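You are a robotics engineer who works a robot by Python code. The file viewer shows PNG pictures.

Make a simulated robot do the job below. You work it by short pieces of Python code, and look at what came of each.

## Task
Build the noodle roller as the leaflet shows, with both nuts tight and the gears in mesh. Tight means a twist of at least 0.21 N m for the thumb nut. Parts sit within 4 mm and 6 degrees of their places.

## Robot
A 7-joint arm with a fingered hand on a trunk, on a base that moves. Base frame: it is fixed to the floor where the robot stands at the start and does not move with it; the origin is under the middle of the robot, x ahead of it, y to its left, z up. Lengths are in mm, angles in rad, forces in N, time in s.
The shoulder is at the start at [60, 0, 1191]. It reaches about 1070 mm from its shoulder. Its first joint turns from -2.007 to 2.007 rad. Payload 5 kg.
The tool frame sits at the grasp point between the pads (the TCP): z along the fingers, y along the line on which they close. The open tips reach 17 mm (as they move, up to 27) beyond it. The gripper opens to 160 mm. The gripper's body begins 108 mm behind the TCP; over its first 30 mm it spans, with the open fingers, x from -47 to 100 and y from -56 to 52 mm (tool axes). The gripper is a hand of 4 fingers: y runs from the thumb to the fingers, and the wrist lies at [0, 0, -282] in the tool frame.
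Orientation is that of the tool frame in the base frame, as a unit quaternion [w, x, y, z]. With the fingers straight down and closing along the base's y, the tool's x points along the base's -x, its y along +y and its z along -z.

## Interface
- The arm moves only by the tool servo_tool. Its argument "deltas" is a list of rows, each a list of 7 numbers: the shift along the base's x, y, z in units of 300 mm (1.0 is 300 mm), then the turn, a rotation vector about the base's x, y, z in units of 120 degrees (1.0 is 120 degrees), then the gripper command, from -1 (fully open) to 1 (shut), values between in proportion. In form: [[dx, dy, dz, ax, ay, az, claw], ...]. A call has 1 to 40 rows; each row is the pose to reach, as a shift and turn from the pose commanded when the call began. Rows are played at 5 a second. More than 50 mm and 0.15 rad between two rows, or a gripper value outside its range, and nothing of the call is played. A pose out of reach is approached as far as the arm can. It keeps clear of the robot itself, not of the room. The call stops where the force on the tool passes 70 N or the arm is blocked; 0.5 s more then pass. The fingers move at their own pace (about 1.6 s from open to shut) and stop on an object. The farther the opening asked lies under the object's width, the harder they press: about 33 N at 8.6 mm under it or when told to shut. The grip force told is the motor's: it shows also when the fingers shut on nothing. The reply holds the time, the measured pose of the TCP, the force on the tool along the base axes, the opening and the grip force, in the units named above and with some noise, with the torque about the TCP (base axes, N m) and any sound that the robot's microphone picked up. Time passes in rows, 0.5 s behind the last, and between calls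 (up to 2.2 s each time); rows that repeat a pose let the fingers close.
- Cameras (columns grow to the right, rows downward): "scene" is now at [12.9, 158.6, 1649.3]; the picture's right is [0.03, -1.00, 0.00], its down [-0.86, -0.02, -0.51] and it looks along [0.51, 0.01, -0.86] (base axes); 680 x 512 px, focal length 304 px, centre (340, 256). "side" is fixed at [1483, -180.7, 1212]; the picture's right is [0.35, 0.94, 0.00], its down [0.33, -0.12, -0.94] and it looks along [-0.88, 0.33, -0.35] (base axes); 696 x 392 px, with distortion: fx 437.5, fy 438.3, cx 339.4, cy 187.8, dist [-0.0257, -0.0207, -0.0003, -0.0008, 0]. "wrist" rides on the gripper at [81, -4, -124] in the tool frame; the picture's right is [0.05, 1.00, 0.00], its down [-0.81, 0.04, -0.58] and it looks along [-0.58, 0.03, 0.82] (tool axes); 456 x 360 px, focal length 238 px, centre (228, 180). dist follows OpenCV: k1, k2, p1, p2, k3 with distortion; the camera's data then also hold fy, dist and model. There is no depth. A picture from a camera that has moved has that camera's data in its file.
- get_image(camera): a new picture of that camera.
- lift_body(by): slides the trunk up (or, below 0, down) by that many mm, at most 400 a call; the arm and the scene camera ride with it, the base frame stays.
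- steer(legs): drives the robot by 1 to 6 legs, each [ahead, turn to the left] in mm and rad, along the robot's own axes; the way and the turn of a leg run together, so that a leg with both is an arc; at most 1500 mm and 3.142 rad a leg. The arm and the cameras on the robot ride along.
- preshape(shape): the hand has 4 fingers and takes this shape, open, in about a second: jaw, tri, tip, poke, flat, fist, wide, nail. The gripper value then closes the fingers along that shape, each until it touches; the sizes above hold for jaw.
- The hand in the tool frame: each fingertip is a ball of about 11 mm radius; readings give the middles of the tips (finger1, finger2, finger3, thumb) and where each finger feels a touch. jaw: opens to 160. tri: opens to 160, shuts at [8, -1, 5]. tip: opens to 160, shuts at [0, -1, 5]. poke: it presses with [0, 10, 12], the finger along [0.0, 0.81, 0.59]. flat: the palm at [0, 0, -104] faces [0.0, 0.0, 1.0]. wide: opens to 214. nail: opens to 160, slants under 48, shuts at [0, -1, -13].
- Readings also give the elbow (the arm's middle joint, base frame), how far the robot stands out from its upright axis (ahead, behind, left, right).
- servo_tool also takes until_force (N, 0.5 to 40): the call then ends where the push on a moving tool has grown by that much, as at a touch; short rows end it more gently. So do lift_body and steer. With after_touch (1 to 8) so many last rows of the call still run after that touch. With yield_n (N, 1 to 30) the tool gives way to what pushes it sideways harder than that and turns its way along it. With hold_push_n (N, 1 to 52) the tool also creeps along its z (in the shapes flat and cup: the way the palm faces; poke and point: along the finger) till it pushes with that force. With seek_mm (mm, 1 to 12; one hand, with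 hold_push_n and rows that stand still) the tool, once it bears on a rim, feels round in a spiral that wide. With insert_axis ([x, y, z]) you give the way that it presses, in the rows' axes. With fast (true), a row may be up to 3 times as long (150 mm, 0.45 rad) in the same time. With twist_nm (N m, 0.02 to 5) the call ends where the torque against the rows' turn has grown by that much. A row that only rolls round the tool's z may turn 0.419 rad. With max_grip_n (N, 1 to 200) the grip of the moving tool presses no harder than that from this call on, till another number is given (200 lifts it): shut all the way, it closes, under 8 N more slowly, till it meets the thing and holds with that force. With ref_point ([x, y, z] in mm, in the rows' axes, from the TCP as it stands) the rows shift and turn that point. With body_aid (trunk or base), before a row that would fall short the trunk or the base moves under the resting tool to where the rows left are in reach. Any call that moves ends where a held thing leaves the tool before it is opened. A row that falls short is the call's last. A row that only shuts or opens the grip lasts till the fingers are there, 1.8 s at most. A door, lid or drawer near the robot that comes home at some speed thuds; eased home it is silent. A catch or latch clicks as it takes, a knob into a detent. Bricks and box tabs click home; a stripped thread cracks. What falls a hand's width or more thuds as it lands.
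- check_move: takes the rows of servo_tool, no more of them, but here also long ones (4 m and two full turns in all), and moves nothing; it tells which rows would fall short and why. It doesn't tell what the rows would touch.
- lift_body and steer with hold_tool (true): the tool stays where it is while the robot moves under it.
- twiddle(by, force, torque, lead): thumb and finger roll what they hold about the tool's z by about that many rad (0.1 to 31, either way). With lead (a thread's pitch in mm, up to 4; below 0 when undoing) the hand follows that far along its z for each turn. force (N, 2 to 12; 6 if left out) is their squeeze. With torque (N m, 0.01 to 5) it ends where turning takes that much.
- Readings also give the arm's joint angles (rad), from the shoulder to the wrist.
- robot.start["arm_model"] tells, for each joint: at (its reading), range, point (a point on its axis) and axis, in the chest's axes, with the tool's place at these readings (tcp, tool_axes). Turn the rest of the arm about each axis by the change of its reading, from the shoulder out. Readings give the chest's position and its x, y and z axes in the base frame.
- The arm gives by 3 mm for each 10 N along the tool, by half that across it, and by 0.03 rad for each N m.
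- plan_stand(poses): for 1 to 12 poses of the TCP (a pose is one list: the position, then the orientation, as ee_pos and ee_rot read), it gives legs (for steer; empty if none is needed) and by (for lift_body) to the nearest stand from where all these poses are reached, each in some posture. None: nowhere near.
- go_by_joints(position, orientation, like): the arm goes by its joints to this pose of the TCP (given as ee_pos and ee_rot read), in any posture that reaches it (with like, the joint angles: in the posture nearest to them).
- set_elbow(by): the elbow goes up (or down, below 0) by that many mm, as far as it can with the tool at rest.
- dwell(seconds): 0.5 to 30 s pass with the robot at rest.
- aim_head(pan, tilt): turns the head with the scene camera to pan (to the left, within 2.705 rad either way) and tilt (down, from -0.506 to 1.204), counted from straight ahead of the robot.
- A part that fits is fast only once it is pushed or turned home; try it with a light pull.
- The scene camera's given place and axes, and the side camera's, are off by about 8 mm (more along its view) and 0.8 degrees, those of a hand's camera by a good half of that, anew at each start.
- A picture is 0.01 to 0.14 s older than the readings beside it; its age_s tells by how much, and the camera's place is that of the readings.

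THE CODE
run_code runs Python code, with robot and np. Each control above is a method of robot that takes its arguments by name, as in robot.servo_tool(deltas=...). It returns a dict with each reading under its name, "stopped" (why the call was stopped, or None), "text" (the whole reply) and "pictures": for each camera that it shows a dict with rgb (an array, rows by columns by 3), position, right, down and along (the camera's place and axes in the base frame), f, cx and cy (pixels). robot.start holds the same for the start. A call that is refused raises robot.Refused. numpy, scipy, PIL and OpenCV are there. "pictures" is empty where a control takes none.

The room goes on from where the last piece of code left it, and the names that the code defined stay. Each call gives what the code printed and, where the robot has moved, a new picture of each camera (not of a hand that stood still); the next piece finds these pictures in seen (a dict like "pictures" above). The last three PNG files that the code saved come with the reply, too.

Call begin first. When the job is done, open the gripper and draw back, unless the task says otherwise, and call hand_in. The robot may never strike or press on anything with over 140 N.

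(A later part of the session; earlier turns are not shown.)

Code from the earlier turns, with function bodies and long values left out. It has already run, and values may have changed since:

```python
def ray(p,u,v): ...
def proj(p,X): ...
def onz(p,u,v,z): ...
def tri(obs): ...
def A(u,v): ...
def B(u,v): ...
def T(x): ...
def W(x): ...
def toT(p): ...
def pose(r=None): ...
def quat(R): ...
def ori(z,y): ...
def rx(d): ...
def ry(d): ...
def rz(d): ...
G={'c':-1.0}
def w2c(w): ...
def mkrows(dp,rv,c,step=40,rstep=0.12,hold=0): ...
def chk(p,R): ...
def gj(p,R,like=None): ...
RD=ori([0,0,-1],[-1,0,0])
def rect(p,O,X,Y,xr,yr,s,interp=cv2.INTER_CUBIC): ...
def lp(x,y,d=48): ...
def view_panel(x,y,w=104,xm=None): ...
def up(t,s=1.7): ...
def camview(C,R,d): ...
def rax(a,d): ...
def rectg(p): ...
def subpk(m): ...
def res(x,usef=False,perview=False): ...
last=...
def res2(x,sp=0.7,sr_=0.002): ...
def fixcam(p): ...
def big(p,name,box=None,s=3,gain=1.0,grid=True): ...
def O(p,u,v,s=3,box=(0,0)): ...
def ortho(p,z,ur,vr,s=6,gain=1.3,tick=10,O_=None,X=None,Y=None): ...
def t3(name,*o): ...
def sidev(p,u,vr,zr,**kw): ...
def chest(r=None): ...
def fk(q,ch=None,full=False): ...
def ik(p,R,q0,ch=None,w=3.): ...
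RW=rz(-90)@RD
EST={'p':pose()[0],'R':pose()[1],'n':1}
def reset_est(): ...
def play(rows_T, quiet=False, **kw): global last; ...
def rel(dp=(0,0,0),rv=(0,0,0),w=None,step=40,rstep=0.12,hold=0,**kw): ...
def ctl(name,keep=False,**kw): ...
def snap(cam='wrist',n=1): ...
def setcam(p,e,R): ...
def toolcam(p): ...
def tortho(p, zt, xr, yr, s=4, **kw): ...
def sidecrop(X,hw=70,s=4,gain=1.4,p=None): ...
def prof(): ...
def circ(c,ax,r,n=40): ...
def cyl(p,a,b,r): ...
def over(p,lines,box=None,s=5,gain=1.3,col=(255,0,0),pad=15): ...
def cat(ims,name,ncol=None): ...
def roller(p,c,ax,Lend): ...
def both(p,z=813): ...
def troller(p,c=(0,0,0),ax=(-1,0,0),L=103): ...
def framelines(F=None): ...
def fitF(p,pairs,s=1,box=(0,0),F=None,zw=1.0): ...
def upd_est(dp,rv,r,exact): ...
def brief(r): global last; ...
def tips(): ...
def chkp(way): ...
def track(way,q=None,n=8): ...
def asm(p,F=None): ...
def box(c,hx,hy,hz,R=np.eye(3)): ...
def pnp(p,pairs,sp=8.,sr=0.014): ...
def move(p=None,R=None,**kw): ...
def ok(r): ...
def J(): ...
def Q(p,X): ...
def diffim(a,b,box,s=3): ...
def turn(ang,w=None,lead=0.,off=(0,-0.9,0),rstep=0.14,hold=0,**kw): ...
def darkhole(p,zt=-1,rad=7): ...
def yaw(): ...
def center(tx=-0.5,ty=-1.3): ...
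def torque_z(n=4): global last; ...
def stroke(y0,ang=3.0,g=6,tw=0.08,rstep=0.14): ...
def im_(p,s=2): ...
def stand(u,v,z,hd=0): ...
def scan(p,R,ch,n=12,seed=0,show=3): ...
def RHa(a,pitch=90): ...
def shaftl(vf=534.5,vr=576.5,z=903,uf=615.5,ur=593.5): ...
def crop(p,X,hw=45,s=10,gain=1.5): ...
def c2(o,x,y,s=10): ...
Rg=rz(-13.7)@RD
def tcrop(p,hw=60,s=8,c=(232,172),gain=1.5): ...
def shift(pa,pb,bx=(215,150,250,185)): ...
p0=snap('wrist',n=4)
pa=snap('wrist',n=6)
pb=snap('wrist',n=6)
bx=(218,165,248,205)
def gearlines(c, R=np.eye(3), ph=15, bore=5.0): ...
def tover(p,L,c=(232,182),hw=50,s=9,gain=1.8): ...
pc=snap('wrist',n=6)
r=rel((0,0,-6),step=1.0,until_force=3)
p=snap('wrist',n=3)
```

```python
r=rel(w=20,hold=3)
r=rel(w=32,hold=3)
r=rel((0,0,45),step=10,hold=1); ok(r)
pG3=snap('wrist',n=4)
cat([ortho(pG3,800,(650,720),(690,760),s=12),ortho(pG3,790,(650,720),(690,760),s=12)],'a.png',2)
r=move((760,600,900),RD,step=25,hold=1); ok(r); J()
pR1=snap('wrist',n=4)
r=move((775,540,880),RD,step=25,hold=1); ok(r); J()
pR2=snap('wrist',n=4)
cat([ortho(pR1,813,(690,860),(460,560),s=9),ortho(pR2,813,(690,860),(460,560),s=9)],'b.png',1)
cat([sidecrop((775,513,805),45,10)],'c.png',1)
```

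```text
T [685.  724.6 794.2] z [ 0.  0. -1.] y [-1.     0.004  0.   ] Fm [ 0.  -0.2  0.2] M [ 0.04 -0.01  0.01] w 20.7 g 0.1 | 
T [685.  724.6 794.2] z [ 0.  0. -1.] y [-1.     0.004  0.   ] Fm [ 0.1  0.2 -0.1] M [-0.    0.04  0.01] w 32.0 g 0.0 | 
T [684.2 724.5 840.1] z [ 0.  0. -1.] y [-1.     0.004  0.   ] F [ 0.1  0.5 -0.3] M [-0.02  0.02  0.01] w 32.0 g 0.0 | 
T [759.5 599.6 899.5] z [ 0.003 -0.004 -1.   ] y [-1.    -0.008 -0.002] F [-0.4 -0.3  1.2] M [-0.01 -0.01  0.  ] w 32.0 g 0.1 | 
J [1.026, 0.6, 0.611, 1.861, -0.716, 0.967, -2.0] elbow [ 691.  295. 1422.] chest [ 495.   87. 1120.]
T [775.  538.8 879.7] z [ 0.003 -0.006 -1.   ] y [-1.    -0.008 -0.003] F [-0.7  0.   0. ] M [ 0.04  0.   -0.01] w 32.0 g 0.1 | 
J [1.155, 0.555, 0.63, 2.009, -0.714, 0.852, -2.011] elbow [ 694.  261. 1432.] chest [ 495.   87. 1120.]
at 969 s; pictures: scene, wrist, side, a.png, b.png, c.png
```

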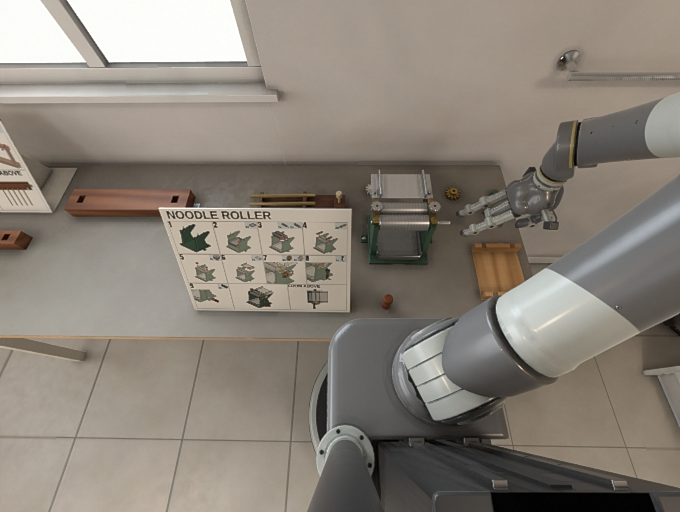

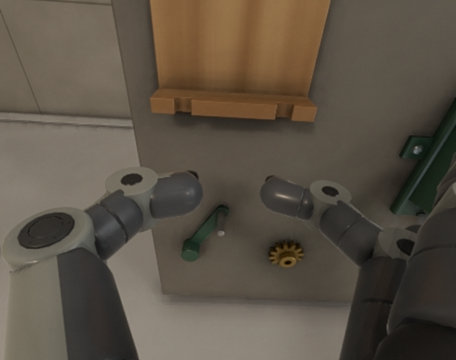

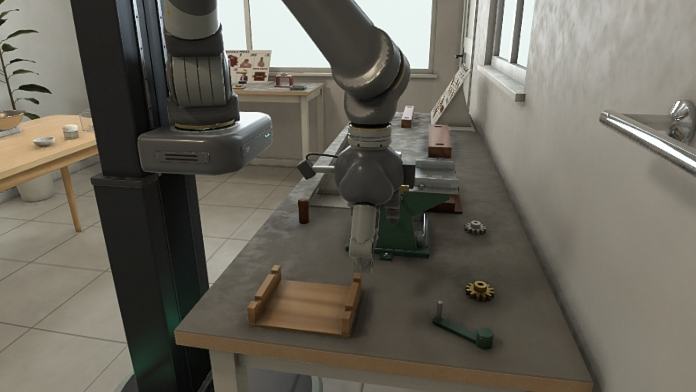

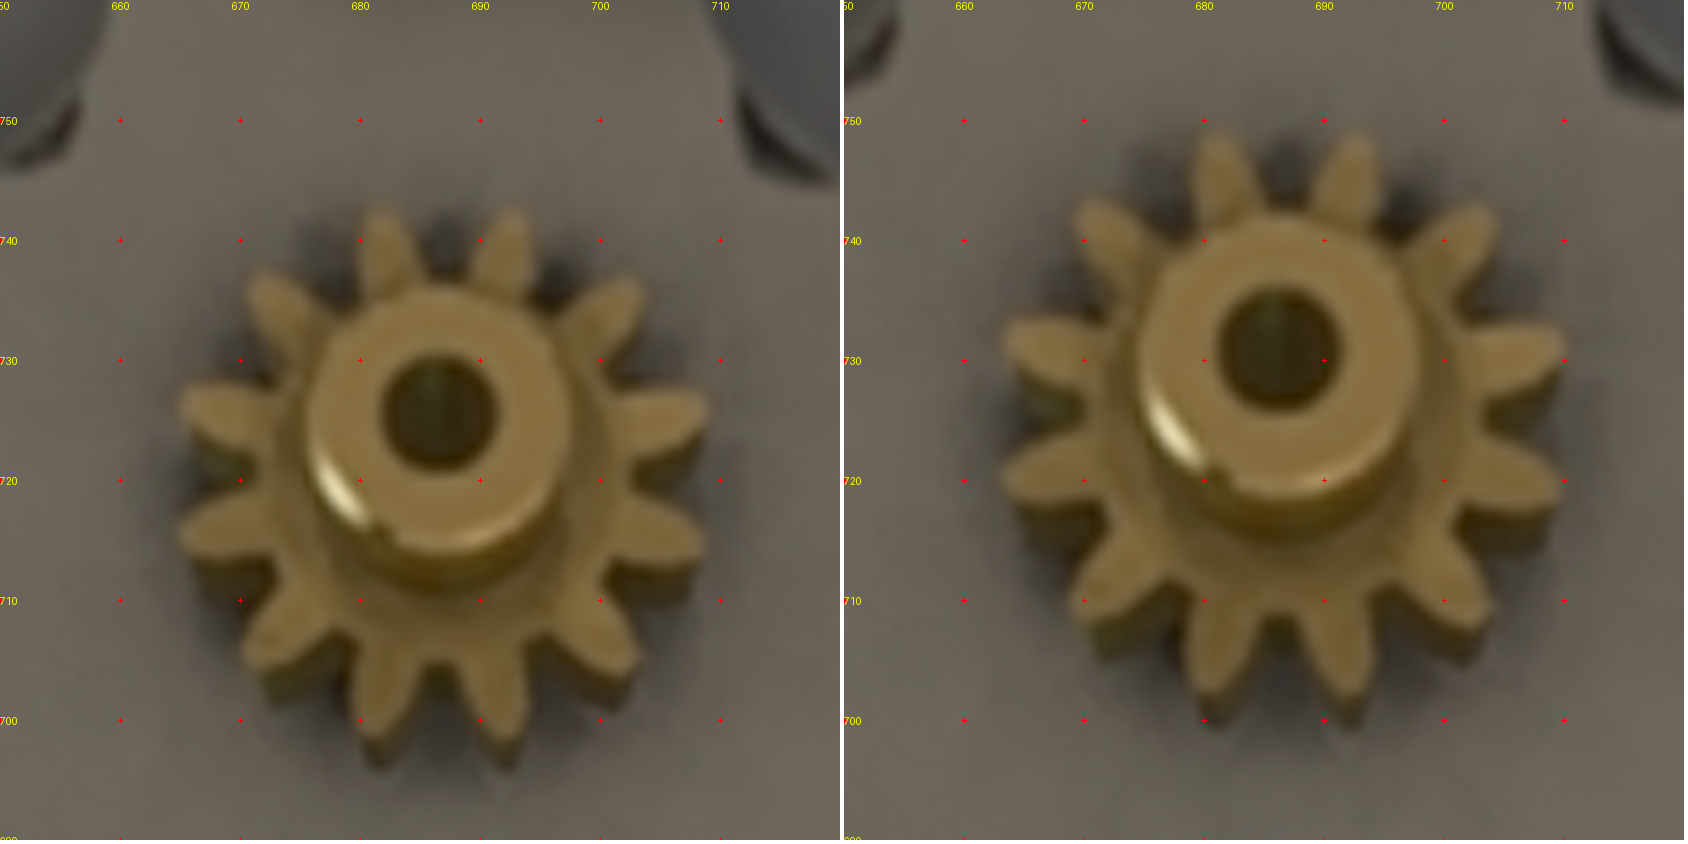

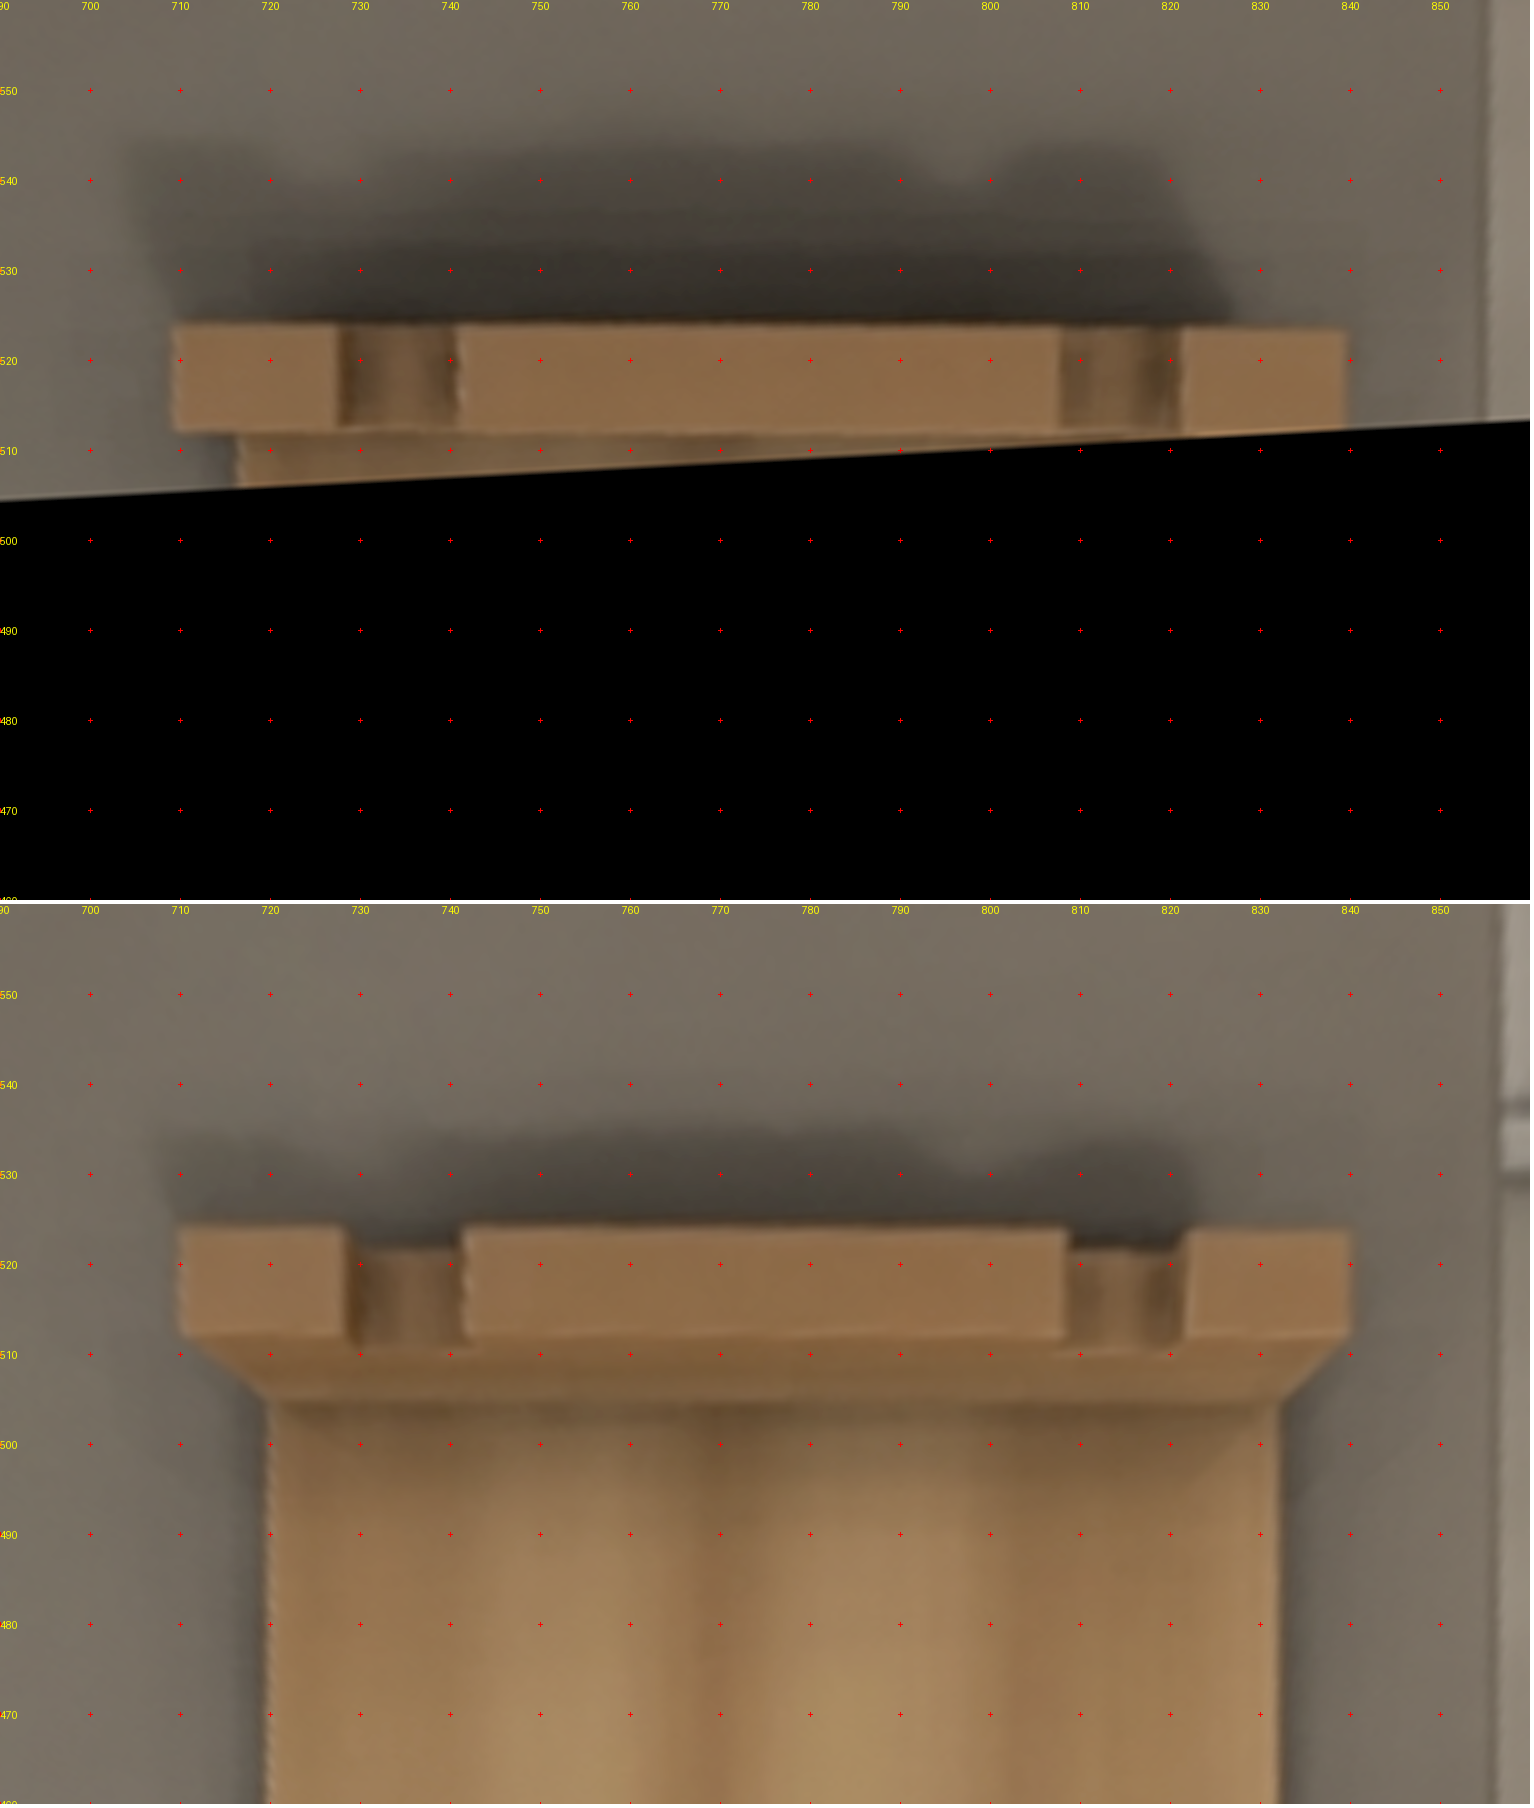

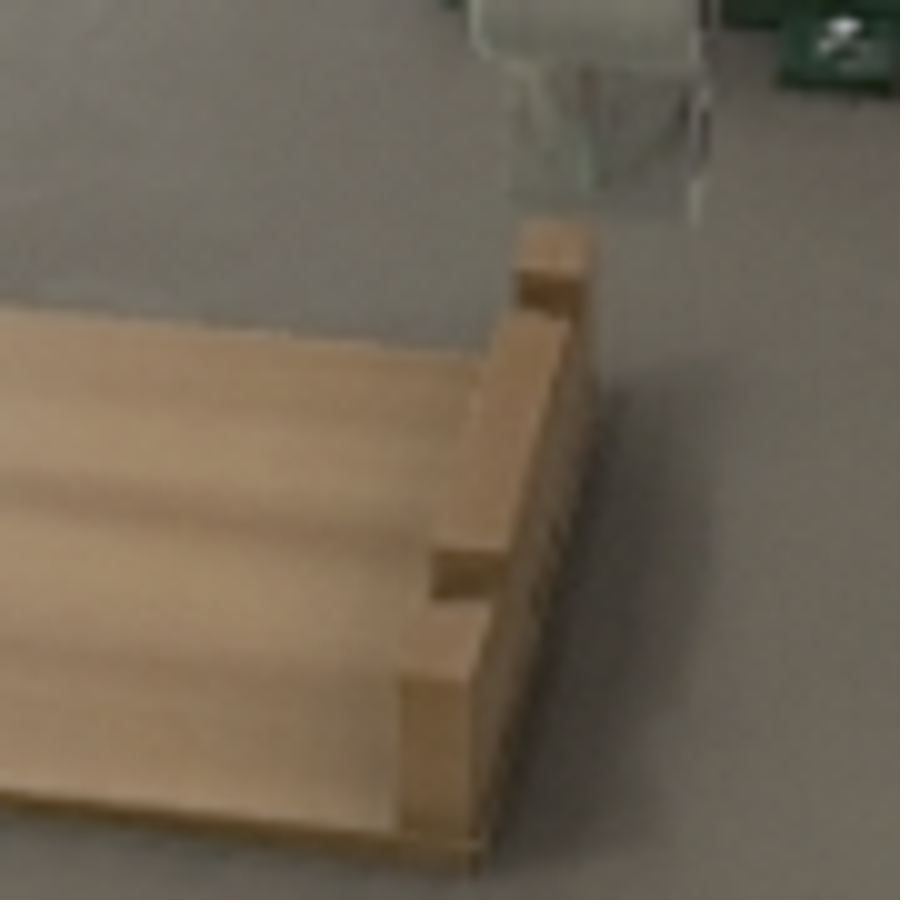

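```python
Rl=ry(2.6)@RD
hub=np.array([686.5,725.6,800.0])
tp=hub-Rl@np.array([0,-0.8,-10.7])
r=move(tp+[0,0,70],Rl,w=28,step=30); ok(r)
r=move(tp+[0,0,17],Rl,step=12,hold=1); ok(r)
p=snap('wrist',n=4)
cat([tortho(p,EST['p'][2]-800,(-20,20),(-35,35),s=12)],'a.png',1)
print(Rl.T@(hub-EST['p']))
```

```text
T [685.4 725.6 858.5] z [-0.048 -0.007 -0.999] y [-0.999  0.003  0.048] F [ 0.3 -0.1  0.2] M [ 0.    0.01 -0.03] w 28.6 g 0.2 | 
T [685.2 727.3 805.9] z [-0.049 -0.005 -0.999] y [-0.999  0.001  0.049] F [ 0.3  0.2 -0.6] M [ 0.03  0.03 -0.02] w 28.6 g 0.1 | 
[ 0.335 -1.565  6.193]
at 972 s; pictures: scene, wrist, side, a.png
```

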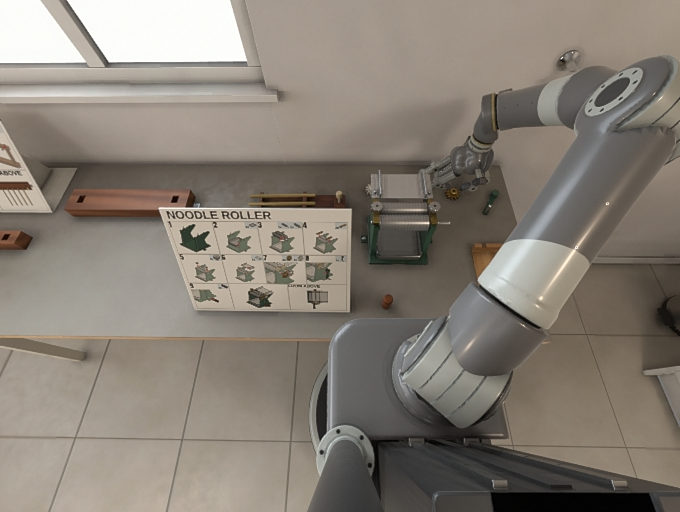

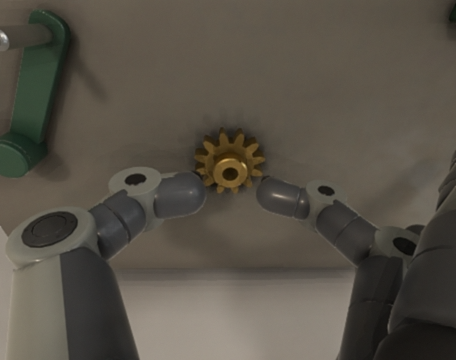

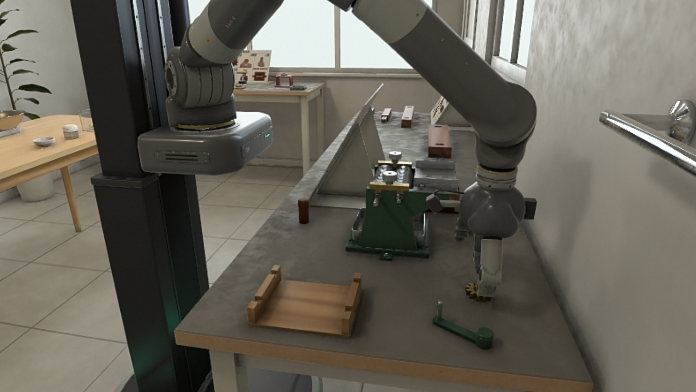

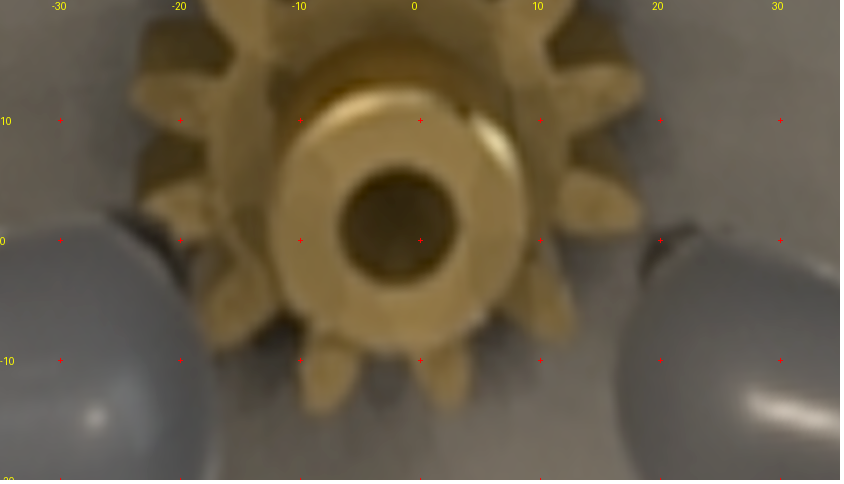

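```python
r=rel((0.2,-0.9,-11),w=26,step=4,until_force=4); ok(r)
r=rel((0,0,-10),step=0.8,until_force=3.5)
r=rel(w=0,hold=9,max_grip_n=5,hold_push_n=3); tips()
r=rel(w=0,hold=4,max_grip_n=9); tips()
p0=snap('wrist',n=4); print(EST['p'])
r=rel((0,0,7),step=1.5,hold=3)
pa=snap('wrist',n=4)
r=rel((0,-15,0),step=2,hold=1);r=rel((10,-15,0),step=4,hold=2)
pb=snap('wrist',n=4)
print(shift(p0,pa,bx),shift(pa,pb,bx))
cat([tover(p0,gearlines(np.array([0,-1.2,-0.7]),rx(2.6)),s=8),tover(pb,gearlines(np.array([0,-1.2,-0.7]),rx(2.6)),s=8)],'b.png',2)
```

```text
T [685.1 724.8 795.5] z [-0.049 -0.005 -0.999] y [-0.999  0.001  0.049] F [0.8 0.1 0.3] M [-0.02 -0.01  0.01] w 25.7 g 0.0 | 
T [686.1 724.2 789.7] z [-0.047 -0.001 -0.999] y [-0.999  0.001  0.047] F [1.2 0.5 1.5] M [-0.02 -0.05  0.02] w 25.7 g 0.0 | touch: [-, -, -, [-2.0, -18.6, -2.2]] / stopped in row 13: force
T [684.7 725.6 789.7] z [-0.047 -0.001 -0.999] y [-0.999  0.001  0.047] Fm [-0.3 -0.2  2.4] M [-0.02 -0.04 -0.01] w 18.3 g 4.6 | touch: [-, [-0.3, 11.5, -10.7], -, [-0.1, -16.3, -8.0]]
tips [[30.3, 101.6, 2.2], [-0.8, 19.2, -11.8], [-29.9, 100.2, 2.4], [0.3, -22.1, -14.7]]
T [684.5 725.6 789.7] z [-0.049 -0.002 -0.999] y [-0.999  0.003  0.049] Fm [-0.9 -0.   2.9] M [-0.    0.06  0.  ] w 17.5 g 8.9 | touch: [[29.6, 94.9, 12.8], [0.5, 8.9, -11.1], [-30.2, 95.6, 12.6], [-0.7, -12.7, -11.0]]
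tips [[30.5, 95.9, 3.3], [0.0, 17.8, -12.1], [-29.9, 97.0, 3.7], [0.4, -21.8, -15.2]]
[684.623 725.568 789.7  ]
T [685.  724.8 793.6] z [-0.05  -0.004 -0.999] y [-0.999  0.001  0.05 ] Fm [-0.  -0.3 -1. ] M [-0.02  0.03  0.01] w 16.9 g 9.5 | touch: [-, [-0.5, 10.3, -10.2], -, [-0.4, -11.2, -12.3]]
T [684.3 708.9 793.4] z [-0.05  -0.004 -0.999] y [-0.999  0.001  0.05 ] F [ 0.5  0.9 -1.4] M [ 0.    0.   -0.01] w 16.9 g 8.9 | touch: [-, [-0.1, 10.1, -9.4], -, [-0.5, -11.4, -11.9]]
T [695.  695.  793.6] z [-0.049 -0.002 -0.999] y [-0.999  0.001  0.049] Fm [-0.1  0.1 -1.3] M [-0.02 -0.05  0.02] w 16.9 g 8.9 | touch: [-, [-0.3, 10.7, -10.0], -, [-0.1, -10.2, -10.9]]
(array([-0.45, -0.69], dtype=float32), 0.994) (array([-0.  , -0.01], dtype=float32), 0.999)
at 985 s; pictures: scene, wrist, side, b.png
```

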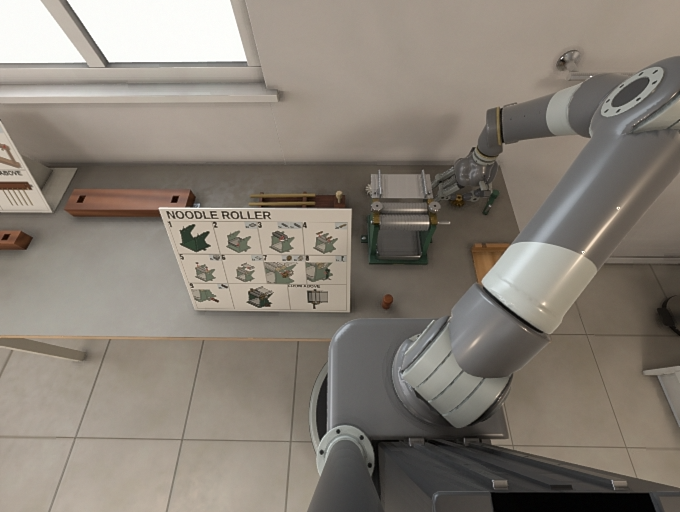

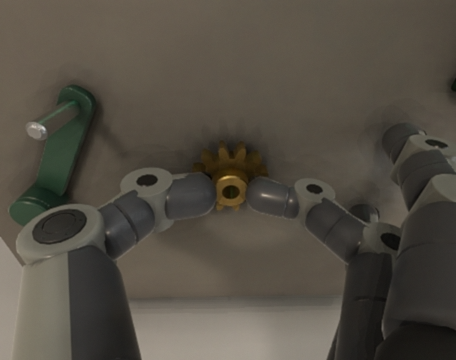

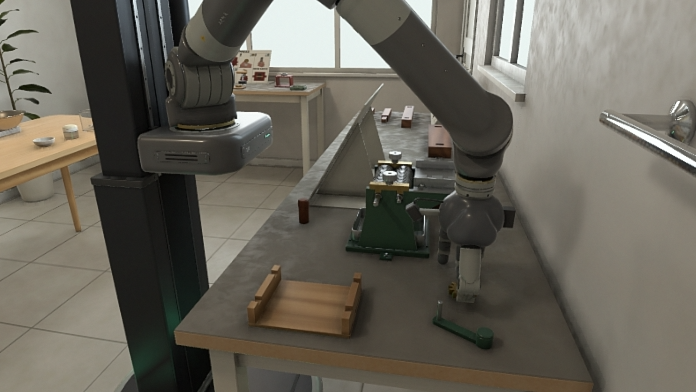

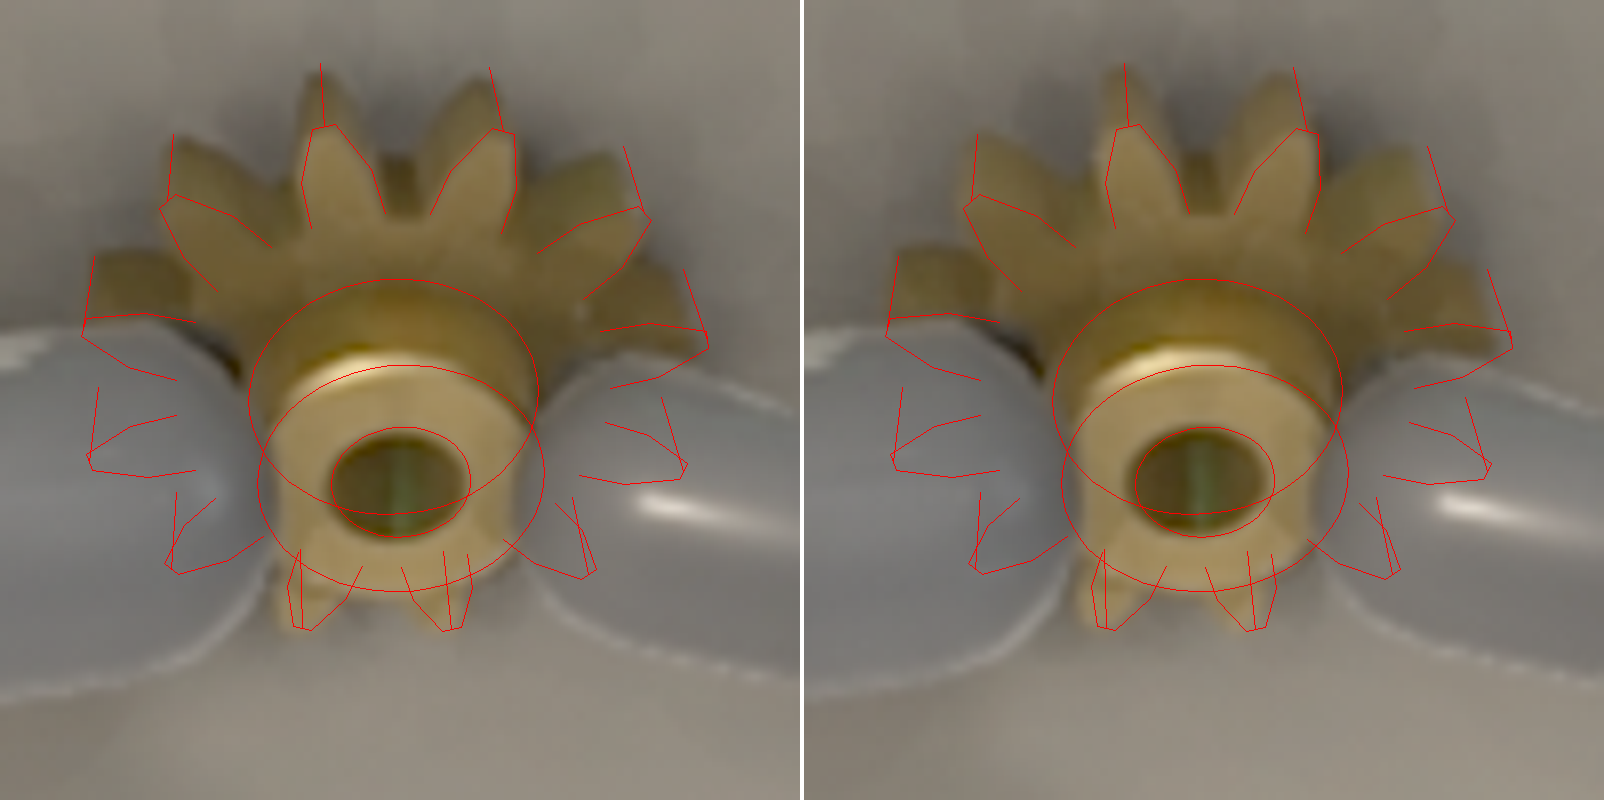

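```python
r=move((700,695,836),Rl,step=5); ok(r)
r=move((765,640,836),Rl,step=6); ok(r)
pa=snap('wrist',n=2); print(shift(pb,pa,bx), last['grip_width'])
r=move((773.5,518.0,831),Rl,step=6,hold=1); ok(r)
pa=snap('wrist',n=4); print(shift(pb,pa,bx), last['grip_width'])
cat([tover(pa,gearlines(np.array([0,-1.5,-0.5]),rx(2.6)),s=8),ortho(pa,813,(725,825),(480,560),s=9)],'b.png',2)
```

```text
T [702.2 695.  834.6] z [-0.042  0.008 -0.999] y [-0.999  0.001  0.042] F [-0.1  0.6 -0.9] M [-0.02 -0.    0.04] w 16.9 g 9.0 | touch: [-, [0.0, 9.8, -10.2], -, [-0.3, -11.9, -11.2]]
T [765.7 640.8 834.3] z [-0.044  0.007 -0.999] y [-0.999  0.001  0.044] F [-0.2 -0.4 -0.2] M [-0.01  0.07  0.  ] w 16.8 g 8.7 | touch: [-, [-0.8, 9.9, -9.4], -, [-0.2, -10.9, -10.6]]
(array([ 0.4, -0.3], dtype=float32), 0.932) 16.8
T [771.5 517.7 831.4] z [-0.045 -0.002 -0.999] y [-0.999 -0.008  0.045] F [-0.3 -0.7 -0.8] M [ 0.03 -0.02  0.  ] w 16.8 g 8.7 | touch: [-, [-0.4, 11.3, -9.9], -, [0.1, -11.4, -11.0]]
(array([ 0.63, -0.42], dtype=float32), 0.902) 16.8
at 995 s; pictures: scene, wrist, side, b.png
```

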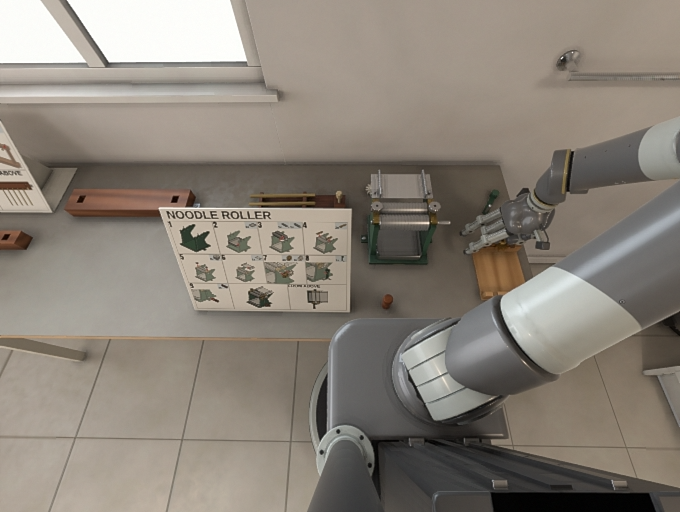

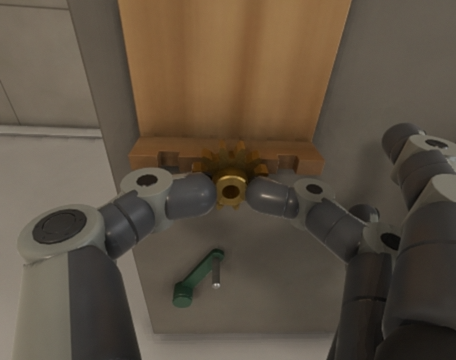

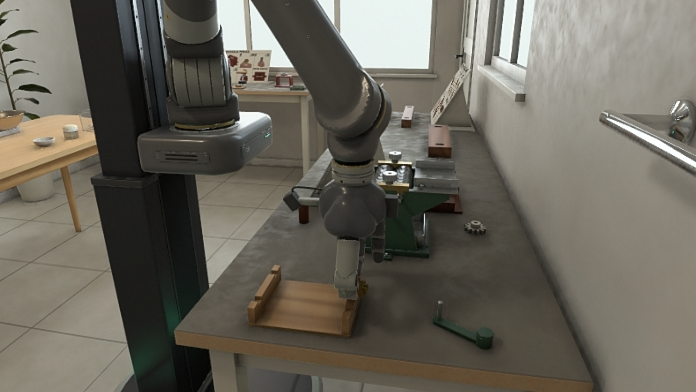

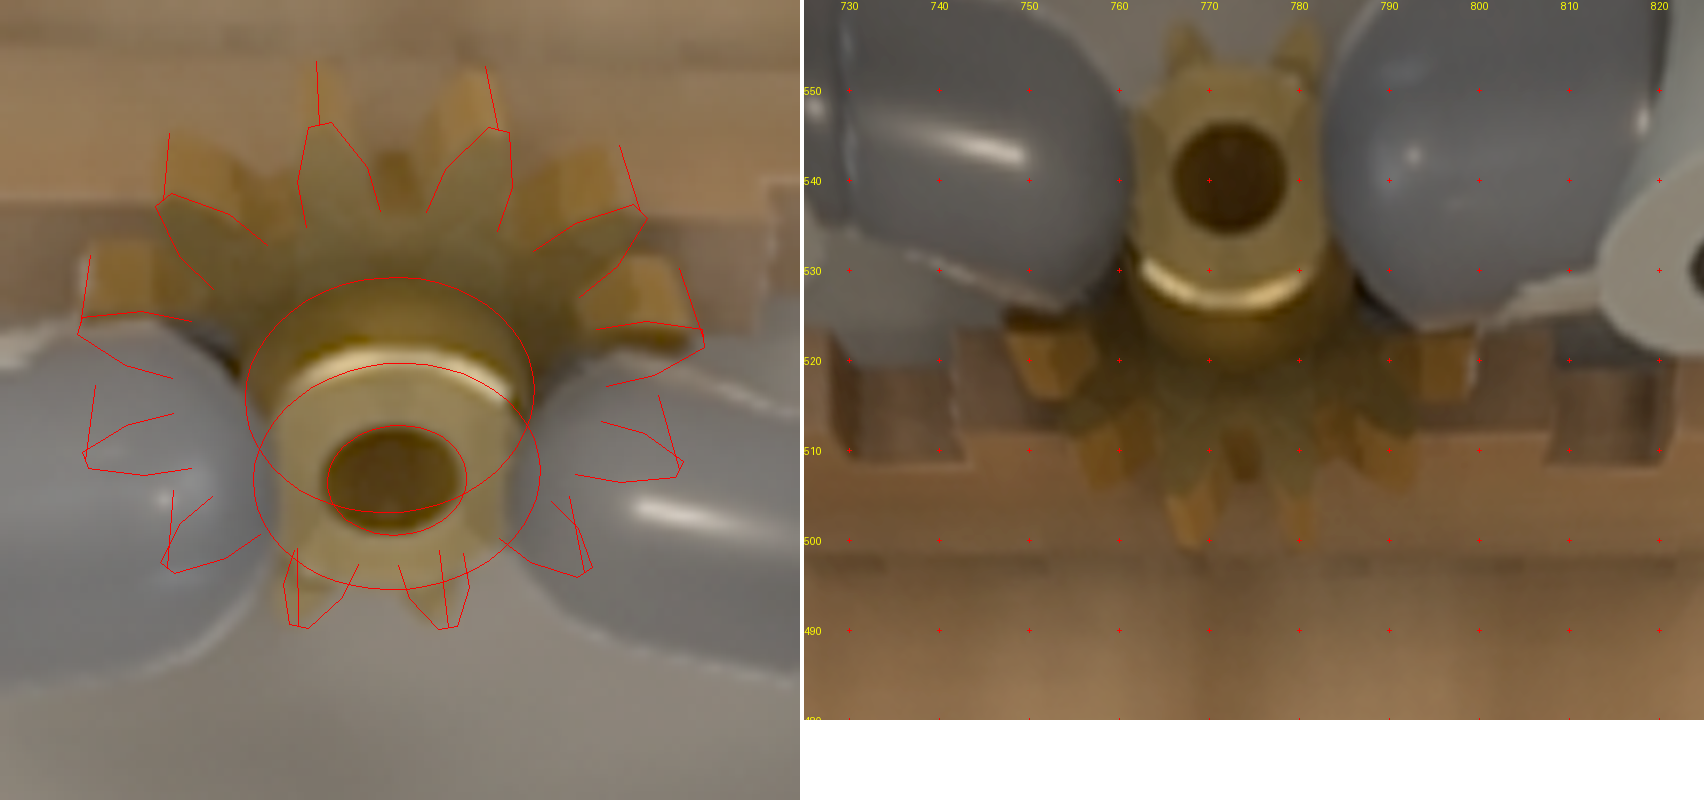

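```python
r=rel((0,0,-12),step=0.8,until_force=2.5)
r=rel(w=22,hold=3)
r=rel(w=32,hold=3)
r=rel((0,0,40),step=8,hold=1); ok(r)
p=snap('wrist',n=4)
a=ortho(p,833,(735,810),(480,555),s=11)
r=rel((0,0,25),step=10); ok(r)
r=ctl('preshape',shape='tip'); G['c']=-1
r=move((773,518,870),RW,w=62,step=10,hold=2); ok(r); J()
p=snap('wrist',n=4); pG4=p
b=ortho(p,833,(735,810),(480,555),s=11); c=ortho(p,823,(735,810),(480,555),s=11)
cat([a,b],'a.png',2); cat([c,sidecrop((775,518,820),35,11)],'b.png',2)
```

```text
T [774.6 517.2 824. ] z [-0.04  -0.003 -0.999] y [-0.999 -0.008  0.04 ] F [-0.4 -0.8  0. ] M [ 0.04  0.01 -0.02] w 16.6 g 9.0 | touch: [-, [0.1, 10.0, -10.9], -, [0.5, -12.1, -11.1]] / stopped in row 11: force
T [774.7 517.3 824. ] z [-0.04  -0.003 -0.999] y [-0.999 -0.008  0.04 ] Fm [-0.1 -0.   0.4] M [0.02 0.04 0.  ] w 20.5 g 0.2 | 
T [774.7 517.3 824. ] z [-0.042 -0.002 -0.999] y [-0.999 -0.008  0.042] Fm [-0.2 -0.1  0.1] M [ 0.    0.   -0.02] w 32.8 g 0.1 | 
T [775.3 516.  864.6] z [-0.04  -0.003 -0.999] y [-0.999 -0.008  0.04 ] F [-0.4 -0.1 -0.9] M [ 0.    0.01 -0.02] w 32.8 g 0.0 | 
T [773.9 517.  890.9] z [-0.04  -0.003 -0.999] y [-0.999 -0.008  0.04 ] F [0.5 0.2 1. ] M [ 0.01  0.03 -0.02] w 32.8 g 0.0 | 
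T [773.9 517.2 890.5] z [-0.042 -0.002 -0.999] y [-0.999 -0.008  0.042] F [-0.   0.4 -0.6] M [-0.02  0.03 -0.03] w 159.6 g 0.1 | 
T [772.1 518.2 868.4] z [ 0.003  0.005 -1.   ] y [0.004 1.    0.005] Fm [-0.2  0.5  0.2] M [ 0.01  0.01 -0.02] w 61.7 g 0.0 | 
J [0.859, 0.464, 0.236, 2.077, -0.365, 0.712, -0.667] elbow [ 643.  290. 1452.] chest [ 495.   87. 1120.]
at 1007 s; pictures: scene, wrist, side, a.png, b.png
```

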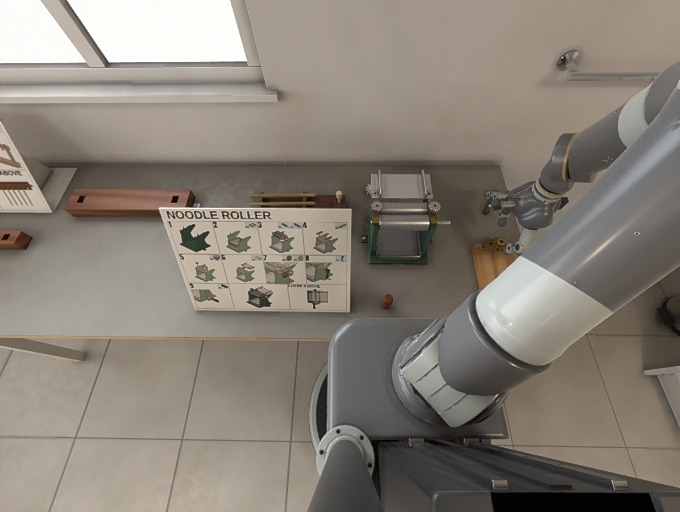

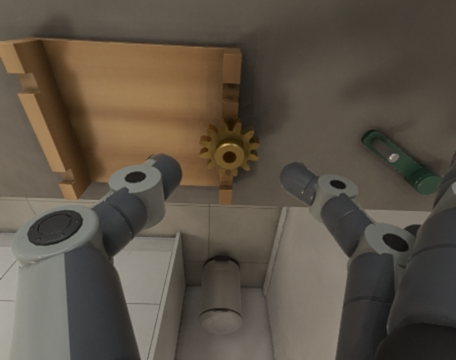

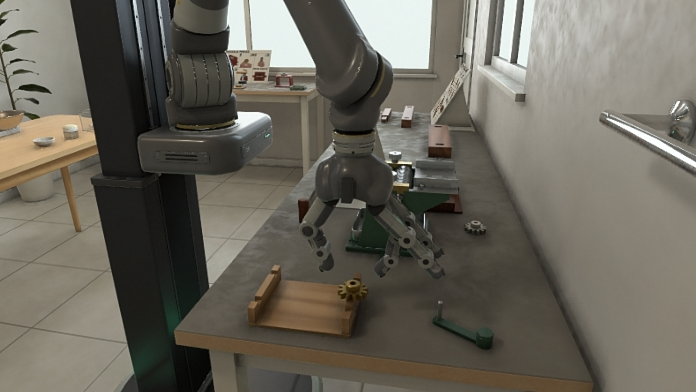

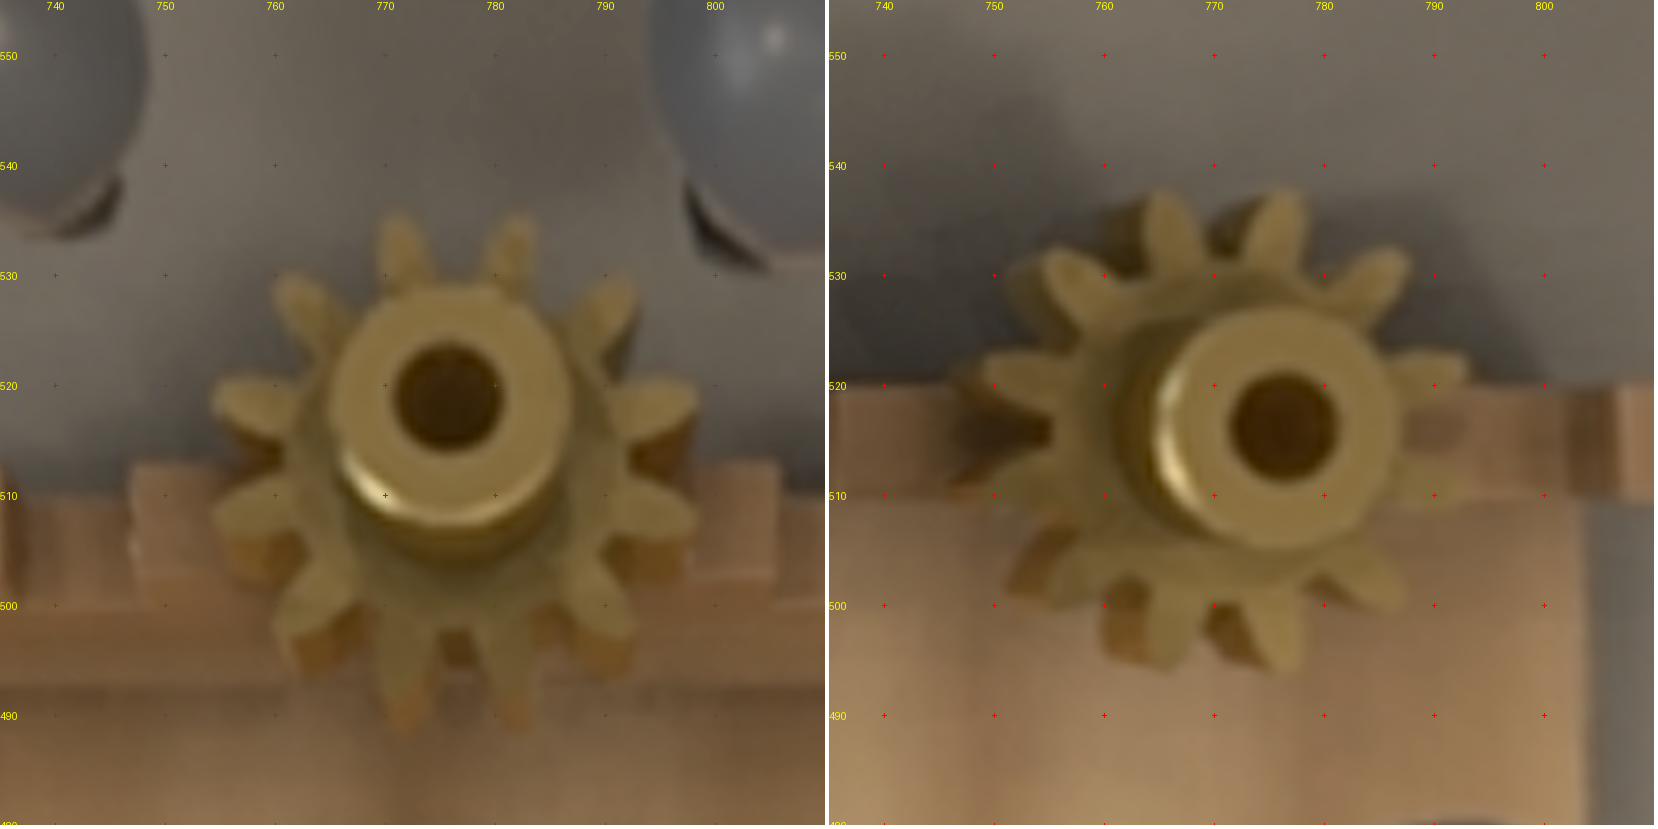

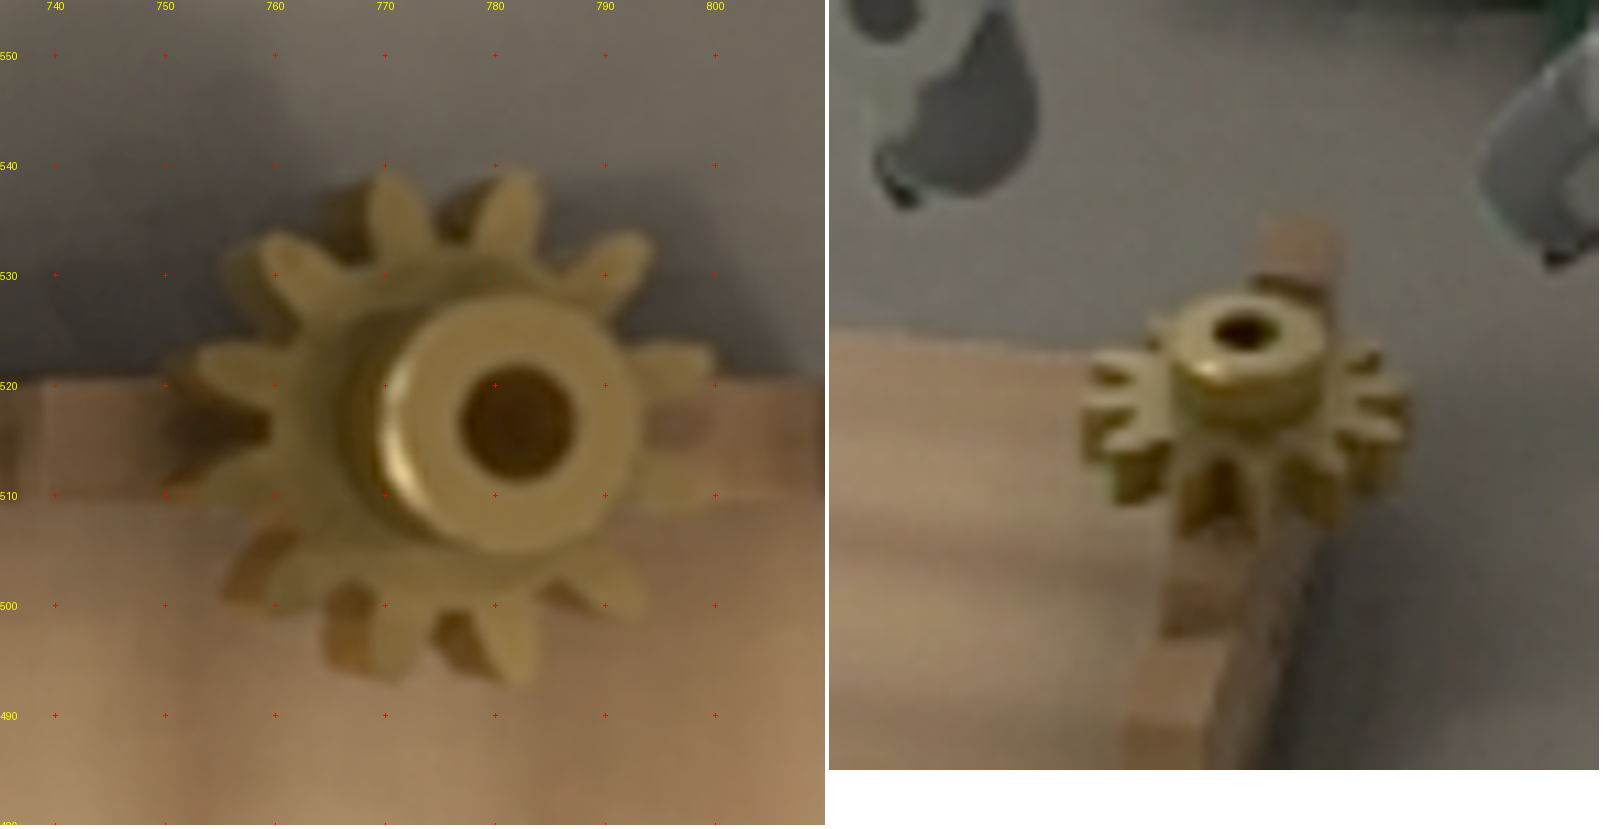

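```python
Rd=rx(1.6)@RW
cen=np.array([775.7,516.5,824.3])
tp=cen-Rd@np.array([0,-0.8,1.7])
r=move(tp+[0,0,18],Rd,w=58,step=10,hold=1); ok(r)
p=snap('wrist',n=4)
zt=EST['p'][2]-824.3
a=tortho(p,zt,(-30,30),(-45,45),s=10)
print(EST['R'].T@(cen-EST['p']))
cat([a],'a.png',1)
```

```text
T [776.3 517.1 842.8] z [ 0.     0.029 -1.   ] y [0.004 1.    0.029] F [-0.6  0.1 -0.4] M [-0.01  0.01  0.02] w 57.5 g 0.1 | 
[ 0.193 -1.248 19.287]
at 1008 s; pictures: scene, wrist, side, a.png
```

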